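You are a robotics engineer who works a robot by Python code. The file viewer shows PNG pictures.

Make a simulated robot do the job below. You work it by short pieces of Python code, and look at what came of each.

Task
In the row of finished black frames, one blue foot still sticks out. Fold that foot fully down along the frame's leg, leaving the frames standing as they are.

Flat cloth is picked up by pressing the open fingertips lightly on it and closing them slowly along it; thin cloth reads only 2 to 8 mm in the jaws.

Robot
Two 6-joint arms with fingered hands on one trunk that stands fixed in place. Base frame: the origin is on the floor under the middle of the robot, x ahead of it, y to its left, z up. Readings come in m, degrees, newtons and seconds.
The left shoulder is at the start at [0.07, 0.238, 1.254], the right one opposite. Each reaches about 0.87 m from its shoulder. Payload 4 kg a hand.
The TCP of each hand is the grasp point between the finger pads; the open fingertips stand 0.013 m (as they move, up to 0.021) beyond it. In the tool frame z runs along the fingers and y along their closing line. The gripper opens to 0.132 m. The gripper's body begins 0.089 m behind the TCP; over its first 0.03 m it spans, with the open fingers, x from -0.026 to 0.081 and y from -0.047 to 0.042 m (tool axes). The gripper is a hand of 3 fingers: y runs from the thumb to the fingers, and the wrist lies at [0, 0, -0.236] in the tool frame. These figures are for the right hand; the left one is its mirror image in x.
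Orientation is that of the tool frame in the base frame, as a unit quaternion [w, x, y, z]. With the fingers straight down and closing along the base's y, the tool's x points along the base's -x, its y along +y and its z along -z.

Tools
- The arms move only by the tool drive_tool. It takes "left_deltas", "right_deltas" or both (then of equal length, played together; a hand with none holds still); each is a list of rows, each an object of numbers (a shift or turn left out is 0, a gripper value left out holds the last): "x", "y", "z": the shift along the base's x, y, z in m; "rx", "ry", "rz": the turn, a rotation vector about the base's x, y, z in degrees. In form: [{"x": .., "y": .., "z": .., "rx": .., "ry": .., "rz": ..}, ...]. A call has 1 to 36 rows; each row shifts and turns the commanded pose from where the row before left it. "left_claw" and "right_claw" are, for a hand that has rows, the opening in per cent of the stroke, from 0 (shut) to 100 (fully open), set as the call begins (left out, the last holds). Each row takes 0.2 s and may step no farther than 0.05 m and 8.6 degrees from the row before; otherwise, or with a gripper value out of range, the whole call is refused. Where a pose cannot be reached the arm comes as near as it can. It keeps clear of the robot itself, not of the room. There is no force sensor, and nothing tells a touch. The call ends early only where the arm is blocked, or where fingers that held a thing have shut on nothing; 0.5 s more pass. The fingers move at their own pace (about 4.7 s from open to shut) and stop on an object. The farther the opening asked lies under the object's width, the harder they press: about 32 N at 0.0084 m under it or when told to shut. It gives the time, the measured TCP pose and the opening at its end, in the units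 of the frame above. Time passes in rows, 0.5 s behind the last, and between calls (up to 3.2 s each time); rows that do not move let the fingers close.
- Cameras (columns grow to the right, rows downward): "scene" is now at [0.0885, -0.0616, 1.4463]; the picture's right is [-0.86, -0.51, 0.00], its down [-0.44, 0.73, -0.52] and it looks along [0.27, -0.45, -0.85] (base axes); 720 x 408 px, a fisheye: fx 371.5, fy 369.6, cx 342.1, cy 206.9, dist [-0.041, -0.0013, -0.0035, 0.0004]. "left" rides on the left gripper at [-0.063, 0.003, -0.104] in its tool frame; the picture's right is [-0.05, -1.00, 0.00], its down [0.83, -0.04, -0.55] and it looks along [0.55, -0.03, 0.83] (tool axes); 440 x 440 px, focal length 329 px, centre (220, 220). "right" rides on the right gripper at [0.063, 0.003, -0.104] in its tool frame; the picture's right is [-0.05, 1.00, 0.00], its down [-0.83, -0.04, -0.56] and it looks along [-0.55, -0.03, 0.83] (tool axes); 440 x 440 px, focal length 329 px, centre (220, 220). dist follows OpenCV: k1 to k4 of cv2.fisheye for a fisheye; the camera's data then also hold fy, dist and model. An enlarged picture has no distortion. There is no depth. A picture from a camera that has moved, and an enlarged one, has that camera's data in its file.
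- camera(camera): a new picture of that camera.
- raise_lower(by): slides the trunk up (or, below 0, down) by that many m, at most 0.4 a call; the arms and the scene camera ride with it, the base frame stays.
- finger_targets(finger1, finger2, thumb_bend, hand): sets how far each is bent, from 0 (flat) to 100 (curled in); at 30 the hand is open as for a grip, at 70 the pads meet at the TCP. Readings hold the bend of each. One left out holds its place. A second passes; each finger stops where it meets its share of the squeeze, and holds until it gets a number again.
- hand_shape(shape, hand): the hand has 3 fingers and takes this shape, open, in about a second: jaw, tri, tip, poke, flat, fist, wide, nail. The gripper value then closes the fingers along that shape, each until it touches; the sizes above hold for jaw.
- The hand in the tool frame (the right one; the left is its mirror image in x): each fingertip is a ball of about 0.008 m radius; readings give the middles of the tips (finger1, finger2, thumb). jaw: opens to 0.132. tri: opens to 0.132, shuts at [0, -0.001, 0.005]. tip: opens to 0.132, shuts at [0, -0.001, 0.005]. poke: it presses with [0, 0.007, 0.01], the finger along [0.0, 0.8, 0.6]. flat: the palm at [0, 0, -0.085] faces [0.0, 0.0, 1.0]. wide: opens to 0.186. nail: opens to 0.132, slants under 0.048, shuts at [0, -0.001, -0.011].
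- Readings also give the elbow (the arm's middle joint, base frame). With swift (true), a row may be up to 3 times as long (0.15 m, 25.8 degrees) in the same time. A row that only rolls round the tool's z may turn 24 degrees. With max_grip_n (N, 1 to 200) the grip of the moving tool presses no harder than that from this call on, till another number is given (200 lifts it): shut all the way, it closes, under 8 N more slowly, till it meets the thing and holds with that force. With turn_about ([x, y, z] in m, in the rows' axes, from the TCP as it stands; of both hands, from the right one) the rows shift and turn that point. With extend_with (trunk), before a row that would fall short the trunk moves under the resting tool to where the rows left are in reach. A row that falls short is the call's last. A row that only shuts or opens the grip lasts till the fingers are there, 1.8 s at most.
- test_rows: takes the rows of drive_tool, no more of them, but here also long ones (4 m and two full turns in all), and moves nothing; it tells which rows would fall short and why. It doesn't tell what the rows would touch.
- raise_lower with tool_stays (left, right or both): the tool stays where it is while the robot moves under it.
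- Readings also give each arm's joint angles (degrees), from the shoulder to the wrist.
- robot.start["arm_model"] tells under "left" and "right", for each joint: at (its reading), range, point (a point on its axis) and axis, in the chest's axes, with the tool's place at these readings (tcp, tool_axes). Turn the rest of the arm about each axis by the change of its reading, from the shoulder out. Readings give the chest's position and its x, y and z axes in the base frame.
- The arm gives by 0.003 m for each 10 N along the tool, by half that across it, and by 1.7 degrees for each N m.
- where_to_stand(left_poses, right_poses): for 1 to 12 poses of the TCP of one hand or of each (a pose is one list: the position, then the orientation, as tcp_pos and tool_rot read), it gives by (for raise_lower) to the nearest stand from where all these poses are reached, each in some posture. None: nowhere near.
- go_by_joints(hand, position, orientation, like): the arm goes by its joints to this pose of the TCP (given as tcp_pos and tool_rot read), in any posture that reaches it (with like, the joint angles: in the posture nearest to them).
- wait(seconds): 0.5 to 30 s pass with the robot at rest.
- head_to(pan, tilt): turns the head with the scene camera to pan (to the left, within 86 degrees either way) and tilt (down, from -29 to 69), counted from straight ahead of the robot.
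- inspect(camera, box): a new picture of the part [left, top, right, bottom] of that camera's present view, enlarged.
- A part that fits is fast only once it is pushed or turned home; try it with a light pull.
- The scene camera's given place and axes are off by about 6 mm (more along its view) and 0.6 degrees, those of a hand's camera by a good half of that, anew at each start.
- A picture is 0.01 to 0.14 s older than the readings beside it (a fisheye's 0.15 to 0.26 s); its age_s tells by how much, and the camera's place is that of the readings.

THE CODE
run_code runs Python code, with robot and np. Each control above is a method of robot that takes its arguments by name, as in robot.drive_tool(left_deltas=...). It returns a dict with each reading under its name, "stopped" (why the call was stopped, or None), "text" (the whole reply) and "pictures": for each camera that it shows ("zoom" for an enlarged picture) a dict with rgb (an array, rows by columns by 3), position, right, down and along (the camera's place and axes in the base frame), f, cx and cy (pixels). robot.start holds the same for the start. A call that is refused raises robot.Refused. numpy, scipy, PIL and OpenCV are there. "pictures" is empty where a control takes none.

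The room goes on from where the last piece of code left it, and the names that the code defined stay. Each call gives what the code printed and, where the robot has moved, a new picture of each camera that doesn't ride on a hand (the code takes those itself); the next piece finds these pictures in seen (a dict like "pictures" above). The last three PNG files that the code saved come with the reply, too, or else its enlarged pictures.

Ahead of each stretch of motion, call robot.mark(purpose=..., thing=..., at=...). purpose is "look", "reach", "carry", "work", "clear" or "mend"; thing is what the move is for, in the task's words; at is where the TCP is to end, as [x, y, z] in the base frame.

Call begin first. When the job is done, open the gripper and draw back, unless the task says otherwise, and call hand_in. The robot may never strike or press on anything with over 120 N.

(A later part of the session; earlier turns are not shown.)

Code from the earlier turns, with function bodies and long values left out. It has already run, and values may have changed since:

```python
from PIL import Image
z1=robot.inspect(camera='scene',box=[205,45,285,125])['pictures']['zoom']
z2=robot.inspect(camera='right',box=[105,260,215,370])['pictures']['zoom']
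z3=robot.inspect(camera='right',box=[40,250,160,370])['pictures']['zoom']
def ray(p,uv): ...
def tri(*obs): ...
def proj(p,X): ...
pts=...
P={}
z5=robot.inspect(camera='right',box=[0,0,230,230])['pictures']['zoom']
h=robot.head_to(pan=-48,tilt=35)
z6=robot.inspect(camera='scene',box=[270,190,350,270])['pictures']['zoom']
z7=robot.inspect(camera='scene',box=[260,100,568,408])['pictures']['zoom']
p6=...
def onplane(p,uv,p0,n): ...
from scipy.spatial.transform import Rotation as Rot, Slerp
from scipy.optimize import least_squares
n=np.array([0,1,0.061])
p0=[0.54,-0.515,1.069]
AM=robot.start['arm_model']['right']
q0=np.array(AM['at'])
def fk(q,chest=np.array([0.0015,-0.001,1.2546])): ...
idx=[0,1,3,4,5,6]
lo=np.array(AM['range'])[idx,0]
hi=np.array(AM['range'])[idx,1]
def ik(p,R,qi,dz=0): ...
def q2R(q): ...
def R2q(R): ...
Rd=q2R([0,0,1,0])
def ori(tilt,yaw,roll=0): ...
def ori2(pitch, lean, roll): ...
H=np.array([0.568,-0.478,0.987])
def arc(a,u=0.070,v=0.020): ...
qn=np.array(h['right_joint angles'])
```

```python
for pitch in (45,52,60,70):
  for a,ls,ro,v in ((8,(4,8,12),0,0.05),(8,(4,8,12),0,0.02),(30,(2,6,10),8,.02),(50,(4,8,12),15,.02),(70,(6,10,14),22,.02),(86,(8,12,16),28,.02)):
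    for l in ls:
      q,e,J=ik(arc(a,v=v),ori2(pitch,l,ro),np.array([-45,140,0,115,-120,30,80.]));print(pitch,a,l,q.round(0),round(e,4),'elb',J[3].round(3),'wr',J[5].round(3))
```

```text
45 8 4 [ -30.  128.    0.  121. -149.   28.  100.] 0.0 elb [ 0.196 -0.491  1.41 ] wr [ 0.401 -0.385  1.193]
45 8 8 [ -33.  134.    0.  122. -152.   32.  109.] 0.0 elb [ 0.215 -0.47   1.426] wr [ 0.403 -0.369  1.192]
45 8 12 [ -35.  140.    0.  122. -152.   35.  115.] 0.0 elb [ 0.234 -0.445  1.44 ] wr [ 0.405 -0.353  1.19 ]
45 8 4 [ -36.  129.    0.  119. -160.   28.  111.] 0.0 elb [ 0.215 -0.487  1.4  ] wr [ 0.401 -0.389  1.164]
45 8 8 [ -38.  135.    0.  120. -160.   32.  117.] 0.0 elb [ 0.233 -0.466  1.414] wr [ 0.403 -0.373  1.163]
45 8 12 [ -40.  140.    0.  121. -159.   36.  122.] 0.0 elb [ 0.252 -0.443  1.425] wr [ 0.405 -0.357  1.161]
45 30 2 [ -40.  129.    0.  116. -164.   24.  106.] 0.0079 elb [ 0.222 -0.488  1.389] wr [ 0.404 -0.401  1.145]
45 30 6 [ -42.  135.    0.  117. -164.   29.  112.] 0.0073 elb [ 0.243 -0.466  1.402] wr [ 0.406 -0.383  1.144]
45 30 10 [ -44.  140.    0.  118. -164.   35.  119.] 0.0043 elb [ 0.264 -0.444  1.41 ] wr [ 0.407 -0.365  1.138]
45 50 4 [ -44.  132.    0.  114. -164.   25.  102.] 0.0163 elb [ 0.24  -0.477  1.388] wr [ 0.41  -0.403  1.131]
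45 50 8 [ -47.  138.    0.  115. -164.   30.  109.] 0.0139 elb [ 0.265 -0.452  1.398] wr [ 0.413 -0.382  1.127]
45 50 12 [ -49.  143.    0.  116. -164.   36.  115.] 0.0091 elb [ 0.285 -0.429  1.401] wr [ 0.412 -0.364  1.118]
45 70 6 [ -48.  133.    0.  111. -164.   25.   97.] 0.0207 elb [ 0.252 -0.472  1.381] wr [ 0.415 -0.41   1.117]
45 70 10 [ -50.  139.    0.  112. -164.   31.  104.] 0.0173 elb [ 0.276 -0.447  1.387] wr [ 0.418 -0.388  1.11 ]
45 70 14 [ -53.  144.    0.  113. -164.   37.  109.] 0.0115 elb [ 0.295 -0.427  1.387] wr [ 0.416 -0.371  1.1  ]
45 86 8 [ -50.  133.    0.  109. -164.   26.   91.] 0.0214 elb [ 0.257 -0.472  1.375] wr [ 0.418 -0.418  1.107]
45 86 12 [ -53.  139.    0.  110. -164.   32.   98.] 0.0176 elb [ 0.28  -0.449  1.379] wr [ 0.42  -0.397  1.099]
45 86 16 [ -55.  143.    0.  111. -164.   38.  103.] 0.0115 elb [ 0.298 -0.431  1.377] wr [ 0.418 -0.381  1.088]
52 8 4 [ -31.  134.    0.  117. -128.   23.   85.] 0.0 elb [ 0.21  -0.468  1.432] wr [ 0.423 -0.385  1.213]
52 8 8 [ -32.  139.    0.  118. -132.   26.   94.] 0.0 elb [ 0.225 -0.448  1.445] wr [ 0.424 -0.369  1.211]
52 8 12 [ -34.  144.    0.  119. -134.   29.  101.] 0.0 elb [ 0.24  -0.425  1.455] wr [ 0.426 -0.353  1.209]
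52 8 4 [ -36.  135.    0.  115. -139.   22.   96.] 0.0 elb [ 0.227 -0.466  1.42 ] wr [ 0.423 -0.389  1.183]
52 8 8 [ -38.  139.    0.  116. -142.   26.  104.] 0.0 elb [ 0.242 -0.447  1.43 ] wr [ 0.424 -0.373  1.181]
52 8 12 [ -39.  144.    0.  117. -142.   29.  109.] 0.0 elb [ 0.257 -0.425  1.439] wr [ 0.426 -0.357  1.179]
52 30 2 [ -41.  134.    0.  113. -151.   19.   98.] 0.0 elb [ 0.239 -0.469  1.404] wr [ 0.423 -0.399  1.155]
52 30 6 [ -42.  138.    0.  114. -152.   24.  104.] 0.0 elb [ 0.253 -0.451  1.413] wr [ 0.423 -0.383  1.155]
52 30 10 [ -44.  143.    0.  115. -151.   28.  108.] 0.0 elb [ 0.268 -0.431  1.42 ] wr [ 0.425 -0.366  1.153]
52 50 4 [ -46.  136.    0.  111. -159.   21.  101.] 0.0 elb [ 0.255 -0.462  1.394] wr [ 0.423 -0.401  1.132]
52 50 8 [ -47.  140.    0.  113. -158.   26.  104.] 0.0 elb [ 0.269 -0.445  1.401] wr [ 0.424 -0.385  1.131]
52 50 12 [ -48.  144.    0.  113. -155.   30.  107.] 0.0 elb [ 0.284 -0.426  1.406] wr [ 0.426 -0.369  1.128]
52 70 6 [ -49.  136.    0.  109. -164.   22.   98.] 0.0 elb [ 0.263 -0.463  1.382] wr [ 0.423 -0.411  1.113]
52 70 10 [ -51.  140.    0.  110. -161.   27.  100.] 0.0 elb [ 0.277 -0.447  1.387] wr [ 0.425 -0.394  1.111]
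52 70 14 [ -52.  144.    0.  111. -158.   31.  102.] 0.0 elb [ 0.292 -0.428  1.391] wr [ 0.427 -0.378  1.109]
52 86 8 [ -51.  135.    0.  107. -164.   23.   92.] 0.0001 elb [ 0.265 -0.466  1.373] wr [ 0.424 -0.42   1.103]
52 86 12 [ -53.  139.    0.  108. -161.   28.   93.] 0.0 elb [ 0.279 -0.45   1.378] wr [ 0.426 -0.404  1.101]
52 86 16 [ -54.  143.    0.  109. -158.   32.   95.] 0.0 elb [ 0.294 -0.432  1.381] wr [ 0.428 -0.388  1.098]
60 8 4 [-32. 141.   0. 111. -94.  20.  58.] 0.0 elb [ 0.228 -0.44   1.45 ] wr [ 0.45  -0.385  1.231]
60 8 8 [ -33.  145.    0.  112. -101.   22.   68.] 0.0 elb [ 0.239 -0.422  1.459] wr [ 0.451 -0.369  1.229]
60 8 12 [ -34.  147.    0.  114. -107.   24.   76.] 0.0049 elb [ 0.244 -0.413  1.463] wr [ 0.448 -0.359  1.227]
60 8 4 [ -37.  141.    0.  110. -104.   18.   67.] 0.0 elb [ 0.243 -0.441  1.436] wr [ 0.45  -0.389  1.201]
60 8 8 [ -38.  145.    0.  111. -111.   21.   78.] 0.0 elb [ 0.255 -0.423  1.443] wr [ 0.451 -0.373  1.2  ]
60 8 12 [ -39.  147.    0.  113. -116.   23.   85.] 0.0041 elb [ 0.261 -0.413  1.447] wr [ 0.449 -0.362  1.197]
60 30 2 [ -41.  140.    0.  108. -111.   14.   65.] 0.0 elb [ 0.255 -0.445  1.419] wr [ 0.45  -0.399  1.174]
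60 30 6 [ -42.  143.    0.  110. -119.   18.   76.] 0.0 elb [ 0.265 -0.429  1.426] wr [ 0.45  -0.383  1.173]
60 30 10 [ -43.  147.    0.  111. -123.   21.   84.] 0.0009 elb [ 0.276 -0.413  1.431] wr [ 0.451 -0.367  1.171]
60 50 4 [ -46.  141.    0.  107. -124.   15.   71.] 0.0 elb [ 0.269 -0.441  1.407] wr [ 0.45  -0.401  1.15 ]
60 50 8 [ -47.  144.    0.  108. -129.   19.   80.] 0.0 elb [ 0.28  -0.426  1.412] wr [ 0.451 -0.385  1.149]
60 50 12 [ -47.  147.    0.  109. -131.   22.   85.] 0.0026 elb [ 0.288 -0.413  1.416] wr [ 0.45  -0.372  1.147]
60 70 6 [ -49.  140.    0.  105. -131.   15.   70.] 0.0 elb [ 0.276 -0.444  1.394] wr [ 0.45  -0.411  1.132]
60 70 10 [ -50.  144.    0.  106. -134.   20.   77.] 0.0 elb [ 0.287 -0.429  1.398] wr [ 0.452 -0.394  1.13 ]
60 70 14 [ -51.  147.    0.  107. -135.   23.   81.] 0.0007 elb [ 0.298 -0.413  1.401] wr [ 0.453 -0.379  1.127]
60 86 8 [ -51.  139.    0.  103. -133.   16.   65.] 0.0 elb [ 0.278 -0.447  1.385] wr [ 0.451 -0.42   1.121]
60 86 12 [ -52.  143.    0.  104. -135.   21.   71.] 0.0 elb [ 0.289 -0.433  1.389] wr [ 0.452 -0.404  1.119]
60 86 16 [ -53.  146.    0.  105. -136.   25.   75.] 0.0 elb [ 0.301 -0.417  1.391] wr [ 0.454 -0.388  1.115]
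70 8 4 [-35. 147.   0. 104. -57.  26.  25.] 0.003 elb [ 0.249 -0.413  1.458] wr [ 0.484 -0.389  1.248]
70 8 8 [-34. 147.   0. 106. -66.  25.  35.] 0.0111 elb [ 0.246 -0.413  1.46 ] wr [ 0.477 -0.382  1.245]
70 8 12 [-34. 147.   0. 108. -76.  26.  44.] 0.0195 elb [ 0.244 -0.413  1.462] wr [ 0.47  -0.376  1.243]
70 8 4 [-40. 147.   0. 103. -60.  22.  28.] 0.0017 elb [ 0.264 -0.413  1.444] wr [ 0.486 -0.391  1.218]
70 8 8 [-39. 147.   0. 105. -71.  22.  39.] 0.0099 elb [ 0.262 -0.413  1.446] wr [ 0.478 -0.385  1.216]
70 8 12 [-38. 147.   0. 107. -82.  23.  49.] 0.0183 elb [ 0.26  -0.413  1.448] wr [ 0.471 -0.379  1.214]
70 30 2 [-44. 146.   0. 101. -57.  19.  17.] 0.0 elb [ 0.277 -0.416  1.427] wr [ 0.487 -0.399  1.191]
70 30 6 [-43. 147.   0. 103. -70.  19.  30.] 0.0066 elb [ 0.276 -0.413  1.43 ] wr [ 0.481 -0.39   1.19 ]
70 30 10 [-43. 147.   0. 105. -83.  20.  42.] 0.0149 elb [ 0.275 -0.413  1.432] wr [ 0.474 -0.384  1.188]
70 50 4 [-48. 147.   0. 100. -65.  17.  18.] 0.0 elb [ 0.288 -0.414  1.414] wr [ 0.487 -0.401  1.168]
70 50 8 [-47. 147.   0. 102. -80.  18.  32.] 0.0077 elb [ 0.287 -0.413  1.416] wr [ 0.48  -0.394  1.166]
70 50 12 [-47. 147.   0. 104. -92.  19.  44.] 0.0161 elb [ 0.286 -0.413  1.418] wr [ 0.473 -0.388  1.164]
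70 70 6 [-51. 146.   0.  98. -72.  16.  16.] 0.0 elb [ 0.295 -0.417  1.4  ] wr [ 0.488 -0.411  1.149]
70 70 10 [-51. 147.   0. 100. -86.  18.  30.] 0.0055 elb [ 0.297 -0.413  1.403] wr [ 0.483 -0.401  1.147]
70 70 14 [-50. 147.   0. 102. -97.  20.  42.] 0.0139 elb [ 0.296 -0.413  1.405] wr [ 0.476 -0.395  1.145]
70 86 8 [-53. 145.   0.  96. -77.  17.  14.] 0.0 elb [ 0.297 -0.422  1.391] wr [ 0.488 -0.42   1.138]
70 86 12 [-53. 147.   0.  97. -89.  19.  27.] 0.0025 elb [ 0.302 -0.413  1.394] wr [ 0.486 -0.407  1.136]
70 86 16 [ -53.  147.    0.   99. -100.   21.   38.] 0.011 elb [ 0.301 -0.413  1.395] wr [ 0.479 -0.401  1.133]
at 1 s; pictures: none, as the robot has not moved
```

```python
def segd(a,b,c,d):
    s=np.linspace(0,1,25)[:,None];A=a+(b-a)*s
    t=np.clip((A-c)@(d-c)/((d-c)@(d-c)),0,1)[:,None];return np.linalg.norm(A-(c+t*(d-c)),axis=1).min()
fy=lambda z:-0.45-0.061*z
fr=[np.array([x,fy(z),z]) for x,z in [(0.55,0),(0.55,1.12),(0.525,1.175),(0.48,1.2),(0.16,1.2),(0.115,1.18),(0.09,1.12),(0.09,0)]]
obst=[(fr[i]+[0,-0.061*k,0],fr[i+1]+[0,-0.061*k,0],0.018) for i in range(7) for k in (0,1)]
obst+=[(np.array([x,-0.48,1.01]),np.array([x,-0.481,0.98]),0.02) for x in (0.555,0.085)]
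def clear(q,ty=0.042,dz=0):
    p,R,J=fk(q,np.array([0.0015,-0.001,1.2546+dz]));T=lambda v:p+R@np.array(v)
    caps={'upper':(J[1],J[3],0.055),'fore':(J[3],J[5],0.052),'palm':(J[5],T([0,0,-0.11]),0.045),'cam':(T([0.03,0,-0.11]),T([0.068,0,-0.108]),0.02),
      'thumb':(T([0,-0.03,-0.085]),T([0,-ty-0.008,-0.02]),0.013),'fing':(T([0.012,0.03,-0.085]),T([0.012,ty,0.01]),0.014)}
    return {k:round(min(segd(a,b,c,d)-r1-r2 for c,d,r2 in obst),3) for k,(a,b,r1) in caps.items()}
tipT=np.array([0,-0.042,0.011])
for pitch in (58,62):
  q=np.array([-45,140,0,115,-120,30,80.])
  for a,l,v in ((8,7,0.055),(8,8,0.02),(30,8,.02),(50,10,.02),(70,13,.02),(86,17,.02)):
    R=ori2(pitch,l,0);q,e,J=ik(arc(a,v=v)-R@tipT,R,q);print(pitch,a,q.round(0),round(e,4),'wr',J[5].round(3),clear(q))
Rp=ori2(59,7,0);pp=arc(8,v=0.055)-Rp@tipT
qp,e,J=ik(pp,Rp,np.array([-35,140,0,115,-120,30,80.]))
N=14
ss=[0.5-0.5*np.cos(np.pi*i/N) for i in range(N+1)]
for s in ss:
    q=qn+(qp-qn)*s;p,R,J=fk(q);print(round(s,2),p.round(3),R[:,2].round(2),'thumb',(p+R@[0,-0.06,0.01]).round(3),'elb',J[3].round(3),clear(q,0.075-0.033*s))
```

```text
58 8 [ -27.  132.    0.  122. -118.   31.   76.] 0.0 wr [ 0.402 -0.371  1.218] {'upper': np.float64(0.14), 'fore': np.float64(0.074), 'palm': np.float64(0.085), 'cam': np.float64(0.064), 'thumb': np.float64(0.065), 'fing': np.float64(0.056)}
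58 8 [ -34.  134.    0.  121. -129.   30.   88.] 0.0 wr [ 0.403 -0.372  1.182] {'upper': np.float64(0.138), 'fore': np.float64(0.063), 'palm': np.float64(0.077), 'cam': np.float64(0.066), 'thumb': np.float64(0.047), 'fing': np.float64(0.057)}
58 30 [ -40.  135.    0.  119. -139.   28.   98.] 0.0 wr [ 0.403 -0.373  1.155] {'upper': np.float64(0.134), 'fore': np.float64(0.057), 'palm': np.float64(0.065), 'cam': np.float64(0.063), 'thumb': np.float64(0.044), 'fing': np.float64(0.066)}
58 50 [ -45.  137.    0.  118. -146.   29.  106.] 0.0 wr [ 0.403 -0.375  1.131] {'upper': np.float64(0.131), 'fore': np.float64(0.052), 'palm': np.float64(0.056), 'cam': np.float64(0.055), 'thumb': np.float64(0.036), 'fing': np.float64(0.061)}
58 70 [ -49.  138.    0.  115. -149.   31.  110.] 0.0 wr [ 0.405 -0.38   1.11 ] {'upper': np.float64(0.125), 'fore': np.float64(0.047), 'palm': np.float64(0.047), 'cam': np.float64(0.052), 'thumb': np.float64(0.024), 'fing': np.float64(0.048)}
58 86 [ -52.  140.    0.  114. -150.   34.  112.] 0.0 wr [ 0.407 -0.381  1.097] {'upper': np.float64(0.123), 'fore': np.float64(0.047), 'palm': np.float64(0.04), 'cam': np.float64(0.052), 'thumb': np.float64(0.014), 'fing': np.float64(0.036)}
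62 8 [ -28.  136.    0.  120. -105.   30.   66.] 0.0 wr [ 0.416 -0.371  1.229] {'upper': np.float64(0.154), 'fore': np.float64(0.082), 'palm': np.float64(0.084), 'cam': np.float64(0.058), 'thumb': np.float64(0.065), 'fing': np.float64(0.058)}
62 8 [ -34.  137.    0.  119. -116.   28.   78.] 0.0 wr [ 0.416 -0.372  1.194] {'upper': np.float64(0.149), 'fore': np.float64(0.071), 'palm': np.float64(0.077), 'cam': np.float64(0.061), 'thumb': np.float64(0.048), 'fing': np.float64(0.057)}
62 30 [ -40.  138.    0.  117. -125.   26.   87.] 0.0 wr [ 0.416 -0.373  1.166] {'upper': np.float64(0.145), 'fore': np.float64(0.063), 'palm': np.float64(0.064), 'cam': np.float64(0.059), 'thumb': np.float64(0.044), 'fing': np.float64(0.065)}
62 50 [ -44.  140.    0.  116. -133.   26.   95.] 0.0 wr [ 0.417 -0.375  1.142] {'upper': np.float64(0.141), 'fore': np.float64(0.059), 'palm': np.float64(0.053), 'cam': np.float64(0.051), 'thumb': np.float64(0.036), 'fing': np.float64(0.063)}
62 70 [ -48.  140.    0.  114. -137.   28.  100.] 0.0 wr [ 0.418 -0.38   1.121] {'upper': np.float64(0.135), 'fore': np.float64(0.052), 'palm': np.float64(0.042), 'cam': np.float64(0.047), 'thumb': np.float64(0.024), 'fing': np.float64(0.05)}
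62 86 [ -51.  142.    0.  112. -139.   31.  103.] 0.0 wr [ 0.42  -0.381  1.108] {'upper': np.float64(0.132), 'fore': np.float64(0.052), 'palm': np.float64(0.035), 'cam': np.float64(0.046), 'thumb': np.float64(0.014), 'fing': np.float64(0.038)}
0.0 [ 0.279 -0.351  1.191] [ 0. -0. -1.] thumb [ 0.279 -0.411  1.181] elb [ 0.063 -0.554  1.317] {'upper': np.float64(0.065), 'fore': np.float64(0.078), 'palm': np.float64(0.137), 'cam': np.float64(0.161), 'thumb': np.float64(0.059), 'fing': np.float64(0.184)}
0.01 [ 0.283 -0.352  1.189] [ 0.01 -0.   -1.  ] thumb [ 0.283 -0.412  1.179] elb [ 0.062 -0.554  1.319] {'upper': np.float64(0.067), 'fore': np.float64(0.08), 'palm': np.float64(0.135), 'cam': np.float64(0.159), 'thumb': np.float64(0.058), 'fing': np.float64(0.183)}
0.05 [ 0.295 -0.354  1.184] [ 0.03 -0.   -1.  ] thumb [ 0.296 -0.414  1.174] elb [ 0.061 -0.553  1.325] {'upper': np.float64(0.071), 'fore': np.float64(0.083), 'palm': np.float64(0.131), 'cam': np.float64(0.153), 'thumb': np.float64(0.057), 'fing': np.float64(0.179)}
0.11 [ 0.314 -0.359  1.176] [ 0.06 -0.01 -1.  ] thumb [ 0.317 -0.419  1.167] elb [ 0.061 -0.55   1.335] {'upper': np.float64(0.079), 'fore': np.float64(0.089), 'palm': np.float64(0.124), 'cam': np.float64(0.143), 'thumb': np.float64(0.054), 'fing': np.float64(0.172)}
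0.19 [ 0.339 -0.367  1.164] [ 0.11 -0.03 -0.99] thumb [ 0.346 -0.427  1.157] elb [ 0.062 -0.547  1.348] {'upper': np.float64(0.089), 'fore': np.float64(0.096), 'palm': np.float64(0.113), 'cam': np.float64(0.128), 'thumb': np.float64(0.05), 'fing': np.float64(0.161)}
0.28 [ 0.369 -0.38   1.15 ] [ 0.17 -0.07 -0.98] thumb [ 0.38  -0.44   1.147] elb [ 0.067 -0.541  1.364] {'upper': np.float64(0.099), 'fore': np.float64(0.103), 'palm': np.float64(0.099), 'cam': np.float64(0.109), 'thumb': np.float64(0.045), 'fing': np.float64(0.147)}
0.39 [ 0.4   -0.395  1.135] [ 0.24 -0.12 -0.96] thumb [ 0.418 -0.453  1.137] elb [ 0.076 -0.534  1.382] {'upper': np.float64(0.11), 'fore': np.float64(0.111), 'palm': np.float64(0.084), 'cam': np.float64(0.086), 'thumb': np.float64(0.041), 'fing': np.float64(0.132)}
0.5 [ 0.431 -0.41   1.119] [ 0.3  -0.17 -0.94] thumb [ 0.457 -0.464  1.127] elb [ 0.09  -0.526  1.399] {'upper': np.float64(0.119), 'fore': np.float64(0.116), 'palm': np.float64(0.071), 'cam': np.float64(0.064), 'thumb': np.float64(0.042), 'fing': np.float64(0.118)}
0.61 [ 0.46  -0.42   1.102] [ 0.37 -0.21 -0.91] thumb [ 0.494 -0.468  1.116] elb [ 0.108 -0.516  1.414] {'upper': np.float64(0.126), 'fore': np.float64(0.111), 'palm': np.float64(0.063), 'cam': np.float64(0.047), 'thumb': np.float64(0.043), 'fing': np.float64(0.109)}
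0.72 [ 0.484 -0.424  1.085] [ 0.42 -0.22 -0.88] thumb [ 0.527 -0.463  1.103] elb [ 0.129 -0.506  1.425] {'upper': np.float64(0.132), 'fore': np.float64(0.102), 'palm': np.float64(0.062), 'cam': np.float64(0.039), 'thumb': np.float64(0.039), 'fing': np.float64(0.104)}
0.81 [ 0.503 -0.422  1.066] [ 0.47 -0.21 -0.86] thumb [ 0.552 -0.45   1.088] elb [ 0.15  -0.496  1.431] {'upper': np.float64(0.137), 'fore': np.float64(0.092), 'palm': np.float64(0.067), 'cam': np.float64(0.04), 'thumb': np.float64(0.046), 'fing': np.float64(0.08)}
0.89 [ 0.515 -0.415  1.048] [ 0.49 -0.18 -0.85] thumb [ 0.569 -0.433  1.071] elb [ 0.169 -0.487  1.435] {'upper': np.float64(0.14), 'fore': np.float64(0.084), 'palm': np.float64(0.074), 'cam': np.float64(0.048), 'thumb': np.float64(0.06), 'fing': np.float64(0.065)}
0.95 [ 0.522 -0.408  1.033] [ 0.51 -0.15 -0.85] thumb [ 0.578 -0.416  1.056] elb [ 0.184 -0.48   1.435] {'upper': np.float64(0.142), 'fore': np.float64(0.08), 'palm': np.float64(0.08), 'cam': np.float64(0.058), 'thumb': np.float64(0.063), 'fing': np.float64(0.059)}
0.99 [ 0.526 -0.402  1.023] [ 0.51 -0.13 -0.85] thumb [ 0.582 -0.405  1.046] elb [ 0.193 -0.475  1.435] {'upper': np.float64(0.143), 'fore': np.float64(0.077), 'palm': np.float64(0.084), 'cam': np.float64(0.063), 'thumb': np.float64(0.064), 'fing': np.float64(0.057)}
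1.0 [ 0.526 -0.4    1.019] [ 0.51 -0.12 -0.85] thumb [ 0.583 -0.401  1.042] elb [ 0.196 -0.474  1.435] {'upper': np.float64(0.144), 'fore': np.float64(0.076), 'palm': np.float64(0.085), 'cam': np.float64(0.063), 'thumb': np.float64(0.065), 'fing': np.float64(0.057)}
at 1 s; pictures: none, as the robot has not moved
```

```python
def rows_from(poses):
    out=[]
    for (p0_,R0_),(p1,R1) in zip(poses[:-1],poses[1:]):
        d=p1-p0_;rv=np.degrees(Rot.from_matrix(R1@R0_.T).as_rotvec())
        out.append(dict(zip(['x','y','z','rx','ry','rz'],map(float,np.r_[d,rv]))))
    return out
pc=np.array(h['right_tcp_pos']);Rc=q2R(h['right_tool_rot'])
Rp=ori2(60,7,0);pp=arc(8,v=0.052)-Rp@tipT
w0=pc-0.236*Rc[:,2];w1=pp-0.236*Rp[:,2]
N=16
vel=np.minimum(1,np.minimum(np.arange(N)+0.7,N-np.arange(N)-0.3)/3.0);ss=np.r_[0,np.cumsum(vel)/vel.sum()]
poses=[(pc,Rc)];q=qn
for s in ss[1:]:
    R=ori2(90-30*s,7*s*s,-90*(1-s))
    w=w0+(w1-w0)*np.array([1-(1-s)**1.7,s*s,s**1.3])
    p=w+0.236*R[:,2];poses.append((p,R))
    q,e,J=ik(p,R,q);print(round(s,2),p.round(3),q.round(0),round(e,4),min(clear(q,0.075-0.033*s).items(),key=lambda t:t[1]))
rows1=rows_from(poses)
print(max(np.linalg.norm([r_['rx'],r_['ry'],r_['rz']]) for r_ in rows1),max(np.linalg.norm([r_['x'],r_['y'],r_['z']]) for r_ in rows1))
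ps2=[poses[-1]]
for a,l in ((8,7),(30,8),(50,10),(70,13),(88,17)):
    R=ori2(60,l,0);ps2.append((arc(a)-R@tipT,R))
t=robot.test_rows(right_deltas=rows1+rows_from(ps2));print(t['text'])
```

```text
0.02 [ 0.287 -0.35   1.189] [ 32. 105.   0. 136. -57. 102. 133.] 0.0 ('thumb', np.float64(0.06))
0.06 [ 0.301 -0.351  1.185] [ 28. 111.   0. 135. -58.  95. 126.] 0.0 ('thumb', np.float64(0.061))
0.13 [ 0.323 -0.351  1.177] [ 22. 116.   0. 134. -59.  87. 117.] 0.0 ('thumb', np.float64(0.064))
0.2 [ 0.346 -0.352  1.166] [ 17. 120.   0. 132. -60.  79. 108.] 0.0 ('thumb', np.float64(0.068))
0.28 [ 0.369 -0.354  1.154] [ 12. 123.   0. 131. -62.  73. 101.] 0.0 ('thumb', np.float64(0.073))
0.35 [ 0.391 -0.357  1.141] [  8. 125.   0. 130. -64.  66.  94.] 0.0 ('thumb', np.float64(0.08))
0.43 [ 0.411 -0.359  1.128] [  3. 127.   0. 129. -67.  60.  88.] 0.0 ('thumb', np.float64(0.087))
0.5 [ 0.431 -0.363  1.115] [ -1. 129.   0. 128. -70.  55.  82.] 0.0 ('cam', np.float64(0.078))
0.57 [ 0.449 -0.367  1.101] [ -6. 130.   0. 127. -73.  50.  78.] 0.0 ('cam', np.float64(0.07))
0.65 [ 0.466 -0.371  1.086] [-10. 131.   0. 126. -77.  45.  74.] 0.0 ('cam', np.float64(0.064))
0.72 [ 0.482 -0.376  1.072] [-14. 132.   0. 125. -83.  41.  71.] 0.0 ('cam', np.float64(0.06))
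0.8 [ 0.496 -0.382  1.057] [-18. 133.   0. 123. -89.  37.  70.] 0.0 ('cam', np.float64(0.06))
0.87 [ 0.509 -0.388  1.043] [-22. 134.   0. 122. -97.  34.  69.] 0.0 ('cam', np.float64(0.062))
0.94 [ 0.519 -0.394  1.029] [ -25.  134.    0.  122. -105.   31.   70.] 0.0 ('cam', np.float64(0.065))
0.98 [ 0.524 -0.398  1.021] [ -27.  134.    0.  121. -110.   31.   71.] 0.0 ('fing', np.float64(0.061))
1.0 [ 0.526 -0.4    1.017] [ -28.  134.    0.  121. -113.   30.   72.] 0.0 ('fing', np.float64(0.057))
7.074038033965016 0.02594612347389724
every row is in reach
right fingertips at the last pose, as now bent (base frame): [[0.462, -0.465, 0.867], [0.465, -0.442, 0.861], [0.592, -0.453, 0.939]]
at 1 s; pictures: scene
```

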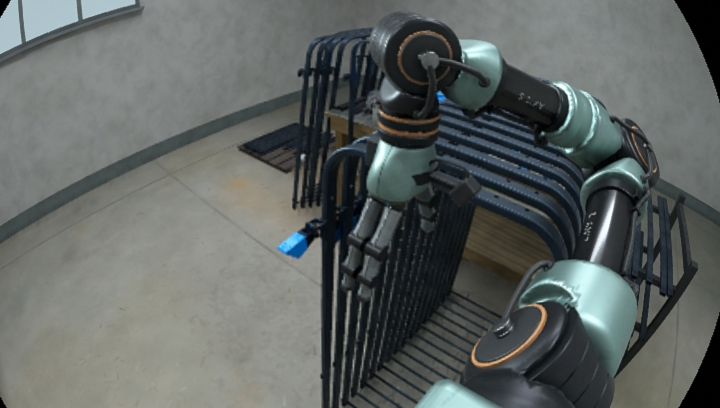

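```python
robot.mark(purpose='reach',thing='blue foot that sticks out',at=[float(v) for v in poses[-1][0]])
m=robot.drive_tool(right_deltas=rows1,right_claw=50)
print(m['text'])
cmd=poses[-1]
R1=robot.camera(camera='right')['pictures']['right'];Image.fromarray(R1['rgb']).resize((880,880),Image.LANCZOS).save('r1.png')
z9=robot.inspect(camera='scene',box=[250,170,370,290])['pictures']['zoom']; Image.fromarray(z9['rgb']).save('z9.png')
def tips(m): return np.array(m['right_tcp_pos'])+np.array(m['right_fingertips'])@q2R(m['right_tool_rot']).T
print(tips(m),cmd[0],R2q(cmd[1]))
```

```text
time_s: 5.5
left_tcp_pos: [0.3142, 0.3263, 1.1262]
left_tool_rot: [-0.001, 0.0, 1.0, 0.0]
left_opening: 0.1317
left_shape: jaw
left_bend: [30.0, 30.0, 30.0]
left_fingertips: [[-0.0123, 0.0732, 0.0047], [0.0117, 0.0743, 0.0045], [0.0012, -0.0747, 0.0041]]
left_joint angles: [12.7, 120.6, 0.0, 138.8, -59.6, 76.7, -48.3]
left_elbow: [0.065, 0.5137, 1.4206]
right_tcp_pos: [0.5253, -0.4002, 1.0167]
right_tool_rot: [0.143, -0.668, 0.695, -0.222]
right_opening: 0.0654
right_shape: jaw
right_bend: [50.0, 50.0, 50.0]
right_fingertips: [[0.012, 0.0409, 0.006], [-0.0119, 0.0405, 0.006], [-0.0005, -0.0416, 0.0042]]
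right_joint angles: [-26.7, 132.0, 0.0, 121.4, -112.3, 31.4, 70.9]
right_elbow: [0.1958, -0.4779, 1.434]
right joints allow a turn about the tool's z of: [100.0, -240.0]
trunk travel left (down, up): [-0.7, 0.24]
chest position: [0.0023, 0.0002, 1.253]
chest axes: [[1.0, 0.0, -0.0016], [0.0, 1.0, 0.0001], [0.0016, -0.0001, 1.0]]
head pan, tilt: [-48.0, 35.0]
[[ 0.4921 -0.4125  0.9923]
 [ 0.494  -0.3888  0.9901]
 [ 0.5634 -0.4005  1.0338]] [ 0.5262 -0.4001  1.0172] [np.float64(0.14097441837755503), np.float64(-0.6705660873559169), np.float64(0.6929114036896132), np.float64(-0.22436827424610817)]
at 5 s; pictures: scene, r1.png, z9.png
```

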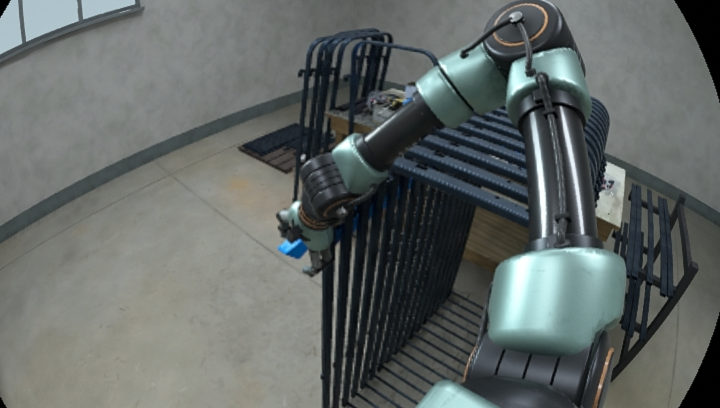

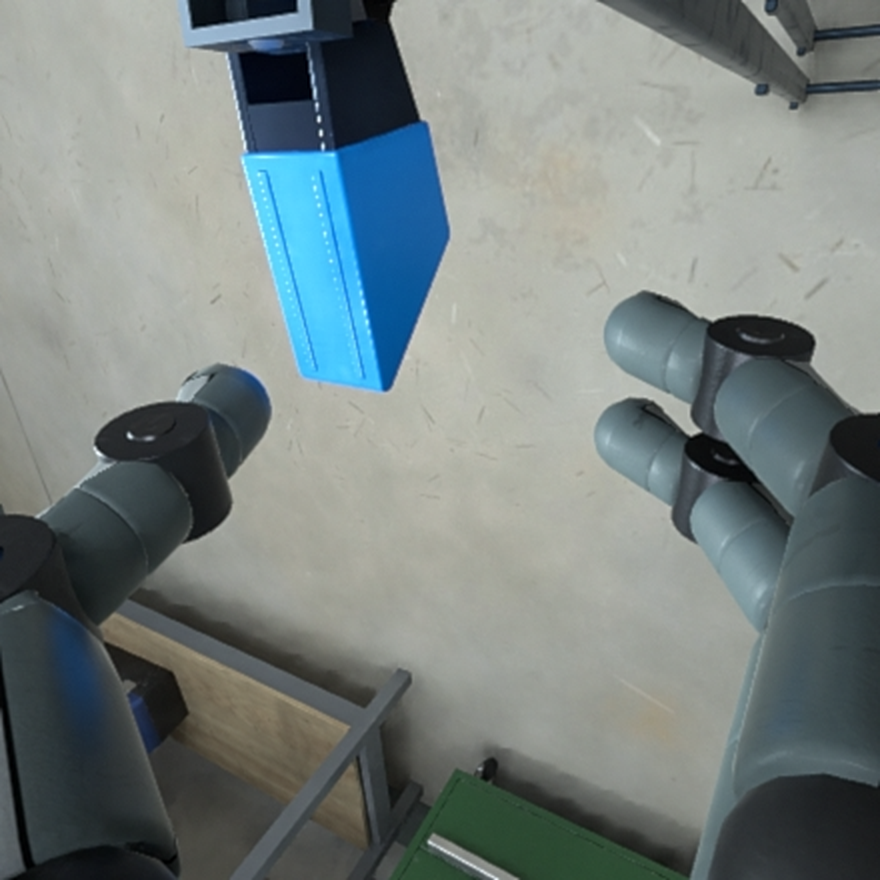

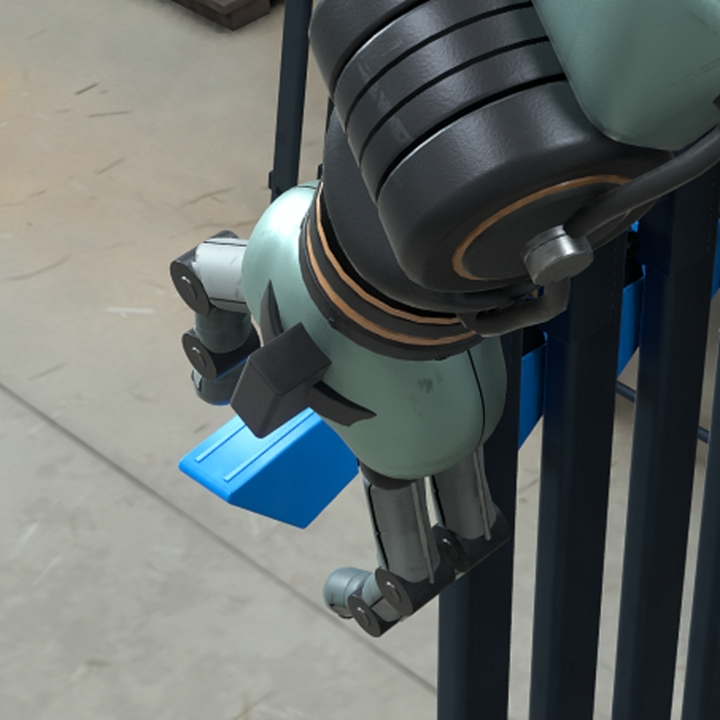

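```python
print({k:v for k,v in R1.items() if k!='rgb'})
pr1={'top_h_far':(243,154),'top_h_near':(337,151),'tip_far':(303,378),'tip_near':(384,390),'bot_h':(427,121),'bot_c':(450,236),'ring_no':(312,12),'ring_fo':(185,31),'rivet':(266,42)}
for k,uv in pr1.items():
    uv=np.array(uv)/2
    X,e=tri((R1,uv),(z2,pts[k][1]));X2,e2=tri((R1,uv),(z6,p6[k]));X3,e3=tri((R1,uv),(R1,uv),(z2,pts[k][1]),(z6,p6[k]),(z1,pts[k][0]));P[k]=X3
    print(k,X,np.round(e,4),X2,np.round(e2,4),X3)
for t_ in tips(m): print(proj(R1,t_)*2, proj(z9,t_))
print('leg bottom',tri((R1,(403,45)),(z7,(135,678))), onplane(R1,(403,45),[0,0,0],[0,0,1]))
print('lug',tri((R1,(381,45)),(z7,(131,557)),(z5,(359.5,277.5))))
za=robot.inspect(camera='right',box=[70,0,270,200])['pictures']['zoom']; Image.fromarray(za['rgb']).resize((880,880),Image.LANCZOS).save('za.png')
zb=robot.inspect(camera='scene',box=[330,130,450,250])['pictures']['zoom']; Image.fromarray(zb['rgb']).save('zb.png')
```

```text
{'position': array([ 0.4662, -0.4511,  1.1108]), 'right': array([-0.8608,  0.0598, -0.5053]), 'down': array([-0.1837,  0.8896,  0.4183]), 'along': array([ 0.4746,  0.4529, -0.7548]), 'f': 328.7, 'cx': 220.0, 'cy': 220.0, 'age_s': 0.034}
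top_h_far [ 0.5684 -0.4455  1.0102] [0.0014 0.0014] [ 0.5755 -0.4446  1.0048] [0.0002 0.0002] [ 0.5778 -0.4455  1.0012]
top_h_near [ 0.5486 -0.4458  1.0057] [0.0019 0.0019] [ 0.5513 -0.4447  1.0042] [0.0004 0.0004] [ 0.5529 -0.4455  1.0006]
tip_far [ 0.575  -0.3932  0.9973] [0.0013 0.0013] [ 0.5779 -0.3915  0.995 ] [0.0008 0.0008] [ 0.5784 -0.3916  0.9932]
tip_near [ 0.5519 -0.393   0.9949] [0.0016 0.0016] [ 0.553  -0.3918  0.9939] [0.0012 0.0012] [ 0.5535 -0.3919  0.9922]
bot_h [ 0.5517 -0.45    0.9676] [0.0027 0.0027] [ 0.5512 -0.4484  0.9706] [0.0008 0.0008] [ 0.5535 -0.4496  0.9651]
bot_c [ 0.5516 -0.4228  0.9599] [0.0025 0.0025] [ 0.5522 -0.4216  0.9604] [0.0012 0.0012] [ 0.5536 -0.422   0.9565]
ring_no [ 0.5363 -0.4651  1.0236] [0.0015 0.0015] [ 0.536  -0.4637  1.0259] [0.0001 0.0001] [ 0.5386 -0.4653  1.0212]
ring_fo [ 0.5587 -0.4639  1.0275] [0.001 0.001] [ 0.564  -0.4642  1.0241] [0. 0.] [ 0.5661 -0.4652  1.0209]
rivet [ 0.5438 -0.4621  1.025 ] [0.002 0.002] [ 0.548  -0.4613  1.0226] [0.0002 0.0002] [ 0.5506 -0.4629  1.0183]
[660.1937 329.7504] [396.8707 550.0511]
[642.359 439.335] [340.0412 590.6679]
[223.9088 413.8056] [213.6703 375.2131]
leg bottom (array([ 0.5479, -0.4417, -0.0252]), [0.0030856375538121424, 0.003085637553812231]) [ 0.5484 -0.44    0.    ]
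lug (array([ 0.5467, -0.4517,  0.4219]), [0.006913361707376833, 0.0020967392691980968, 0.004843351544761506])
at 5 s; pictures: za.png, zb.png
```

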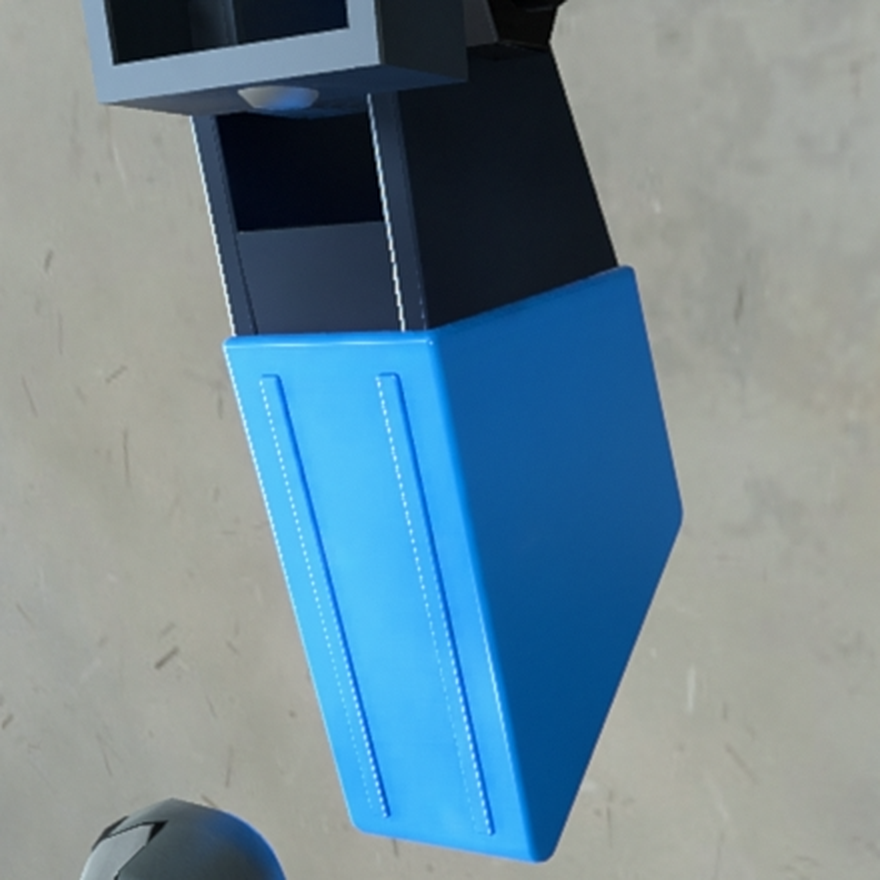

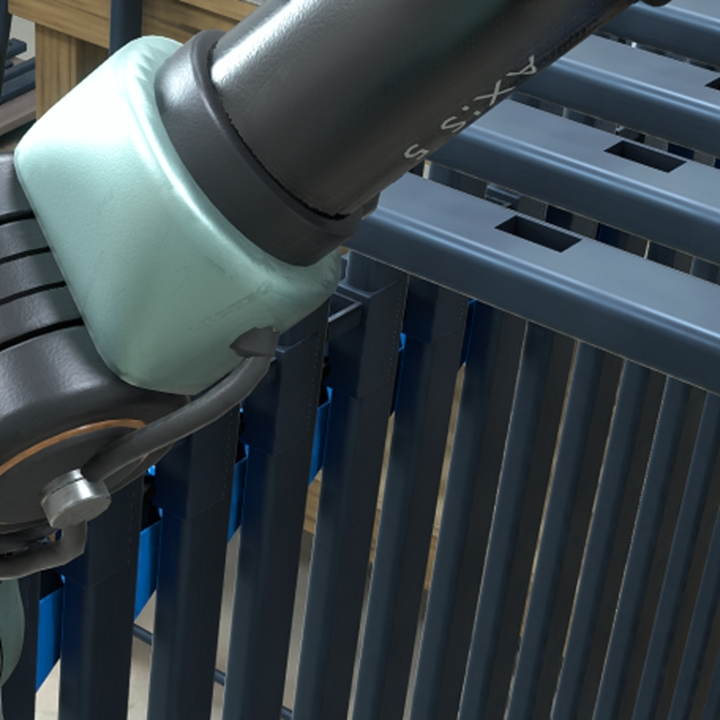

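```python
def adj(p,e):
    B=np.column_stack([p['right'],p['down'],p['along']]);B2=B@Rot.from_rotvec(e[3:]).as_matrix()
    d=dict(p);d.update(position=p['position']+B@e[:3],right=B2[:,0],down=B2[:,1],along=B2[:,2]);return d
keys=list(pts)+['legb','lug','hole','bolt2']
obs=[]
for k in pts:
    obs+=[(k,z1,pts[k][0],0),(k,z2,pts[k][1],1),(k,z6,p6[k],0)]
    if k in pr1 and k!='rivet': obs.append((k,R1,np.array(pr1[k])/2,1))
obs+=[('legb',z7,(135,678),0),('legb',z5,(386,198),1),('legb',R1,(403,50),1),('lug',z7,(131,557),0),('lug',z5,(359.5,277.5),1),('lug',R1,(381,45),1),('hole',z6,(531,124),0),('hole',z3,(173,381),1),('bolt2',z6,(566,292),0),('bolt2',z3,(189,205),1)]
T=tips(m)
fixed=[(T[2],R1,(112.5,205),1),(T[0],R1,(325,167),1),(T[1],R1,(317,219),1),(T[1],z9,(343,590),0),(T[2],z9,(215,382),0)]
X0=np.array([P[k] for k in pts]+[[0.54,-0.44,0],[0.547,-0.452,0.42],[0.54,-0.515,1.07],[0.55,-0.54,0.99]])
def res(x):
    E=[x[:6],x[6:12]];X=dict(zip(keys,x[12:].reshape(-1,3)));o=[]
    for k,p,uv,c in [(X[a],b,c_,d) for a,b,c_,d in obs]+fixed:
        dist=np.linalg.norm(k-p['position']);sig=p['f']*np.hypot(0.001/dist,0.002)
        o+=list((proj(adj(p,E[c]),k)-uv)/sig)
    o+=list(x[:3]/0.006)+list(x[3:6]/0.01)+list(x[6:9]/0.003)+list(x[9:12]/0.006)+[X['legb'][2]/0.003]
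    return np.array(o)
s=least_squares(res,np.r_[np.zeros(12),X0.ravel()],loss='soft_l1')
ES,ER=s.x[:6],s.x[6:12];print(ES,ER,np.sqrt(np.mean(s.fun**2)))
XB=dict(zip(keys,s.x[12:].reshape(-1,3)))
for k in keys: print(k,XB[k])
```

```text
[ 0.0014 -0.0003 -0.0089  0.0003 -0.0017  0.0049] [-0.0001  0.0004 -0.0038 -0.0009  0.0066 -0.0025] 0.3435989629147012
top_h_near [ 0.553  -0.4455  1.0023]
top_h_far [ 0.5784 -0.4454  1.0027]
tip_near [ 0.5536 -0.3912  0.9939]
tip_far [ 0.579  -0.3908  0.9948]
bot_h [ 0.5532 -0.4494  0.9669]
bot_c [ 0.5534 -0.4216  0.9582]
bolt [ 0.5453 -0.4738  0.992 ]
ring_nl [ 0.5388 -0.489   1.0217]
ring_no [ 0.5386 -0.4655  1.0232]
ring_fo [ 0.567  -0.4657  1.0223]
rivet [ 0.5513 -0.4636  1.0196]
legb [ 0.5396 -0.4306  0.0001]
lug [ 0.5461 -0.4488  0.4206]
hole [ 0.5353 -0.5102  1.0747]
bolt2 [ 0.5439 -0.5329  0.9974]
at 5 s; pictures: none, as the robot has not moved
```

```python
H=np.array([0.566,-0.474,0.992]);tipT=np.array([0,-0.0416,0.005])
def pose_at(a,u=0.066,v=0.023):
    s=np.clip((a-8.5)/78,0,1);R=ori2(60+1*s,7+9*s**1.7,8*s)
    return arc(a,u,v)-R@tipT,R
pa=pose_at(8.5)
seq=[cmd]+[(cmd[0]+(pa[0]-cmd[0])*np.array([min(1,s*1.4),min(1,s*1.15),s]),cmd[1]) for s in (0.2,0.5,0.78,1.0)]+[pose_at(a) for a in np.linspace(8.5,52,10)[1:]]
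q=np.array(m['right_joint angles'])
for p,R in seq[1:]+[pose_at(70),pose_at(88)]:
    q,e,J=ik(p,R,q);print((p+R@tipT).round(4),q.round(0),round(e,4),min(clear(q).items(),key=lambda t:t[1]))
robot.mark(purpose='work',thing='blue foot: fold it down along the leg',at=[float(v) for v in pose_at(86.5)[0]])
m2=robot.drive_tool(right_deltas=rows_from(seq));cmd=seq[-1]
def show(m):
    print(m['stopped'],m['right_tcp_pos'],m['right_fingertips'],m['right_bend'],m['right_joint angles'],m['chest position'])
    print('pos err',np.array(m['right_tcp_pos'])-cmd[0],'rot err',np.degrees(Rot.from_matrix(q2R(m['right_tool_rot'])@cmd[1].T).as_rotvec()),'thumb',tips(m)[2])
show(m2)
R2=robot.camera(camera='right')['pictures']['right'];Image.fromarray(R2['rgb']).resize((880,880),Image.LANCZOS).save('r2.png')
z10=robot.inspect(camera='scene',box=[260,100,568,408])['pictures']['zoom']; Image.fromarray(z10['rgb']).save('z10.png')
```

```text
[ 0.565  -0.4018  1.028 ] [ -29.  134.    0.  121. -114.   30.   73.] 0.0 ('fing', np.float64(0.056))
[ 0.5656 -0.4034  1.0194] [ -31.  134.    0.  120. -116.   29.   75.] 0.0 ('thumb', np.float64(0.054))
[ 0.566  -0.4049  1.0113] [ -32.  134.    0.  120. -119.   29.   77.] 0.0 ('thumb', np.float64(0.05))
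[ 0.566  -0.4053  1.005 ] [ -33.  134.    0.  119. -121.   28.   79.] 0.0 ('thumb', np.float64(0.048))
[ 0.566  -0.4045  0.9992] [ -35.  135.    0.  119. -123.   28.   81.] 0.0 ('thumb', np.float64(0.047))
[ 0.566  -0.4041  0.9933] [ -36.  135.    0.  119. -125.   27.   83.] 0.0 ('thumb', np.float64(0.047))
[ 0.566  -0.4043  0.9874] [ -37.  136.    0.  119. -127.   27.   85.] 0.0 ('thumb', np.float64(0.047))
[ 0.566  -0.4049  0.9815] [ -38.  137.    0.  118. -129.   27.   87.] 0.0 ('thumb', np.float64(0.046))
[ 0.566  -0.406   0.9757] [ -40.  137.    0.  118. -130.   27.   89.] 0.0 ('thumb', np.float64(0.045))
[ 0.566  -0.4076  0.9701] [ -41.  138.    0.  118. -132.   27.   90.] 0.0 ('thumb', np.float64(0.044))
[ 0.566  -0.4097  0.9646] [ -42.  138.    0.  117. -134.   27.   91.] 0.0 ('thumb', np.float64(0.043))
[ 0.566  -0.4123  0.9592] [ -43.  138.    0.  117. -135.   27.   93.] 0.0 ('thumb', np.float64(0.041))
[ 0.566  -0.4152  0.9542] [ -44.  139.    0.  116. -136.   28.   94.] 0.0 ('thumb', np.float64(0.038))
[ 0.566  -0.4298  0.9378] [ -48.  139.    0.  114. -139.   29.   95.] 0.0 ('thumb', np.float64(0.027))
[ 0.566  -0.4487  0.9268] [ -50.  139.    0.  112. -140.   31.   94.] 0.0 ('thumb', np.float64(0.015))
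None [0.5262, -0.417, 0.9375] [[0.012, 0.0409, 0.006], [-0.0119, 0.0405, 0.006], [-0.0005, -0.0416, 0.0042]] [50.0, 50.0, 50.0] [-43.1, 137.7, 0.0, 117.0, -135.6, 28.1, 91.8] [0.0027, 0.0004, 1.253]
pos err [-0.001   0.0005 -0.0011] rot err [0.1139 0.1757 0.2071] thumb [ 0.5647 -0.414   0.9536]
at 8 s; pictures: scene, r2.png, z10.png
```

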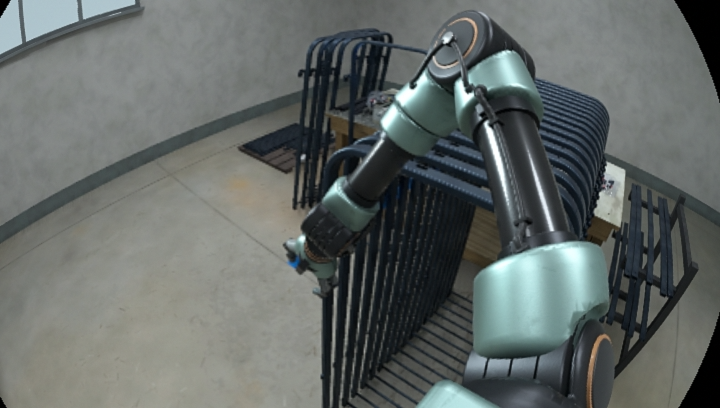

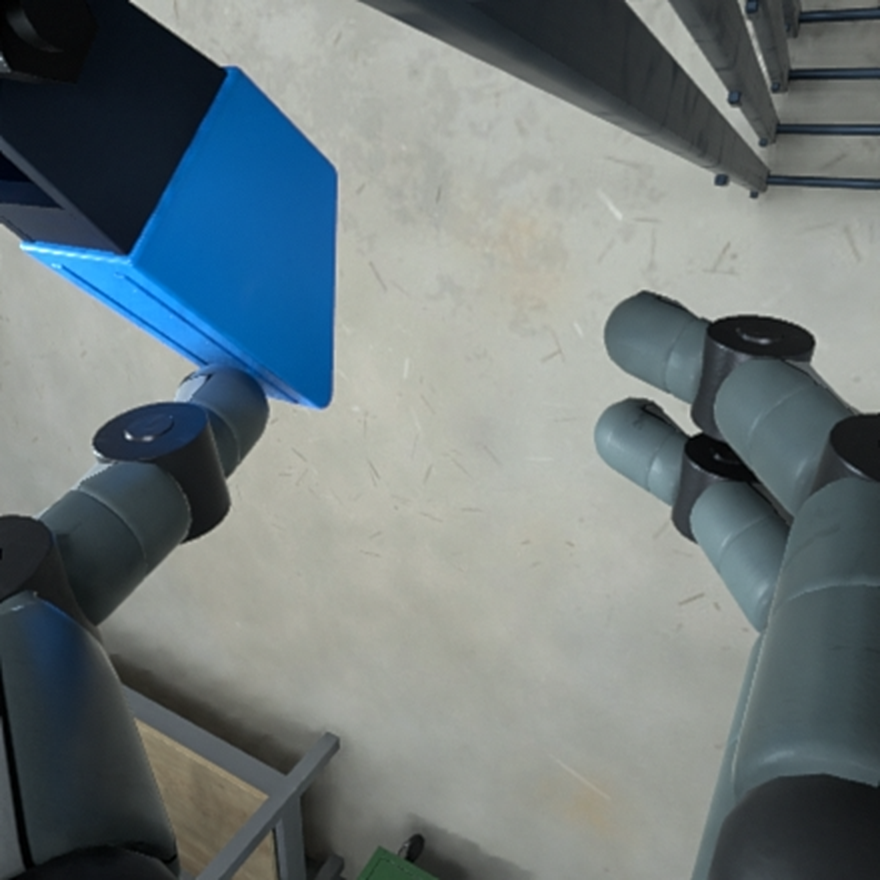

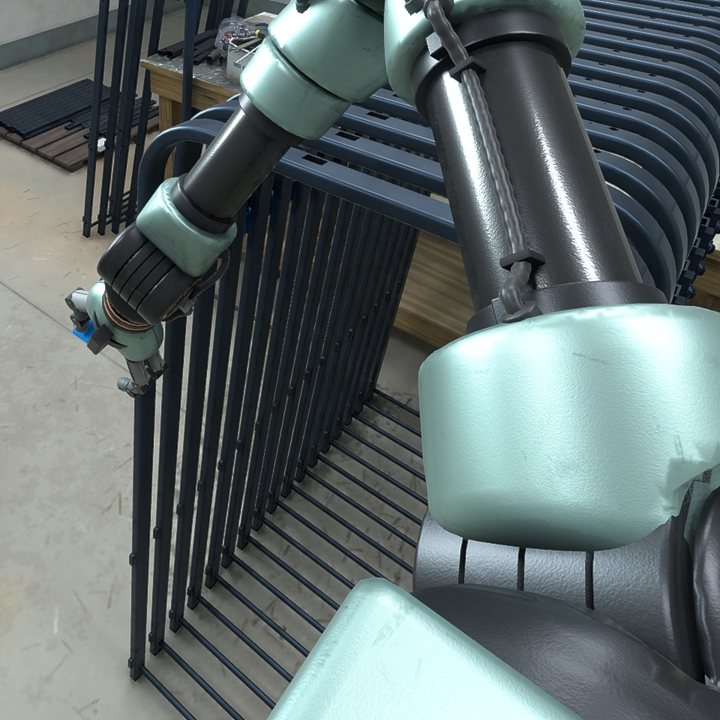

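```python
def foot_state(Rp_,uv):
    c=adj(Rp_,ER);A=[];B=[]
    for k,v in uv.items():
        X=onplane(c,np.array(v)/2,XB[k],[1,0,0]);print(k,X);A.append(XB[k][1:]);B.append(X[1:])
    A=np.array(A);B=np.array(B);a=A-A.mean(0);b=B-B.mean(0)
    th=np.arctan2((a[:,0]*b[:,1]-a[:,1]*b[:,0]).sum(),(a*b).sum());M=np.array([[np.cos(th),-np.sin(th)],[np.sin(th),np.cos(th)]])
    hc=np.linalg.solve(np.eye(2)-M,B.mean(0)-M@A.mean(0))
    print('angle',8.5-np.degrees(th),'hinge',hc,'scale',np.linalg.norm(b)/np.linalg.norm(a),'res',np.abs(b-a@M.T).max())
foot_state(R2,{'top_h_near':(132,260),'tip_near':(326,406),'bot_h':(232,66),'bot_c':(338,171)})
print(proj(adj(R2,ER),XB['bolt'])*2, proj(adj(R2,ER),XB['lug'])*2)
```

```text
top_h_near [ 0.553  -0.4475  0.9802]
tip_near [ 0.5536 -0.4121  0.9376]
bot_h [ 0.5532 -0.4738  0.9578]
bot_c [ 0.5534 -0.4589  0.9315]
angle 50.84118946041076 hinge [-0.4743  0.9934] scale 1.0050825789007092 res 0.0007762710152908903
[46.8847 23.2664] [720.9838 182.6602]
at 8 s; pictures: none, as the robot has not moved
```

```python
H=np.array([0.5665,-0.4743,0.9928])
seq=[cmd]+[pose_at(a) for a in (56,61,66,71,76,80,83.5,86,88)]
m3=robot.drive_tool(right_deltas=rows_from(seq));cmd=seq[-1]
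show(m3)
R3=robot.camera(camera='right')['pictures']['right'];Image.fromarray(R3['rgb']).resize((880,880),Image.LANCZOS).save('r3.png')
z11=robot.inspect(camera='scene',box=[260,100,568,408])['pictures']['zoom']; Image.fromarray(z11['rgb']).save('z11.png')
```

```text
None [0.5256, -0.4517, 0.9131] [[0.012, 0.0409, 0.006], [-0.0119, 0.0405, 0.006], [-0.0005, -0.0416, 0.0042]] [50.0, 50.0, 50.0] [-49.2, 138.3, 0.0, 112.8, -139.5, 31.4, 92.3] [0.0026, 0.0005, 1.253]
pos err [-0.0018  0.0015 -0.0002] rot err [-0.0185  0.1297 -0.0623] thumb [ 0.5644 -0.4469  0.9279]
at 11 s; pictures: scene, r3.png, z11.png
```

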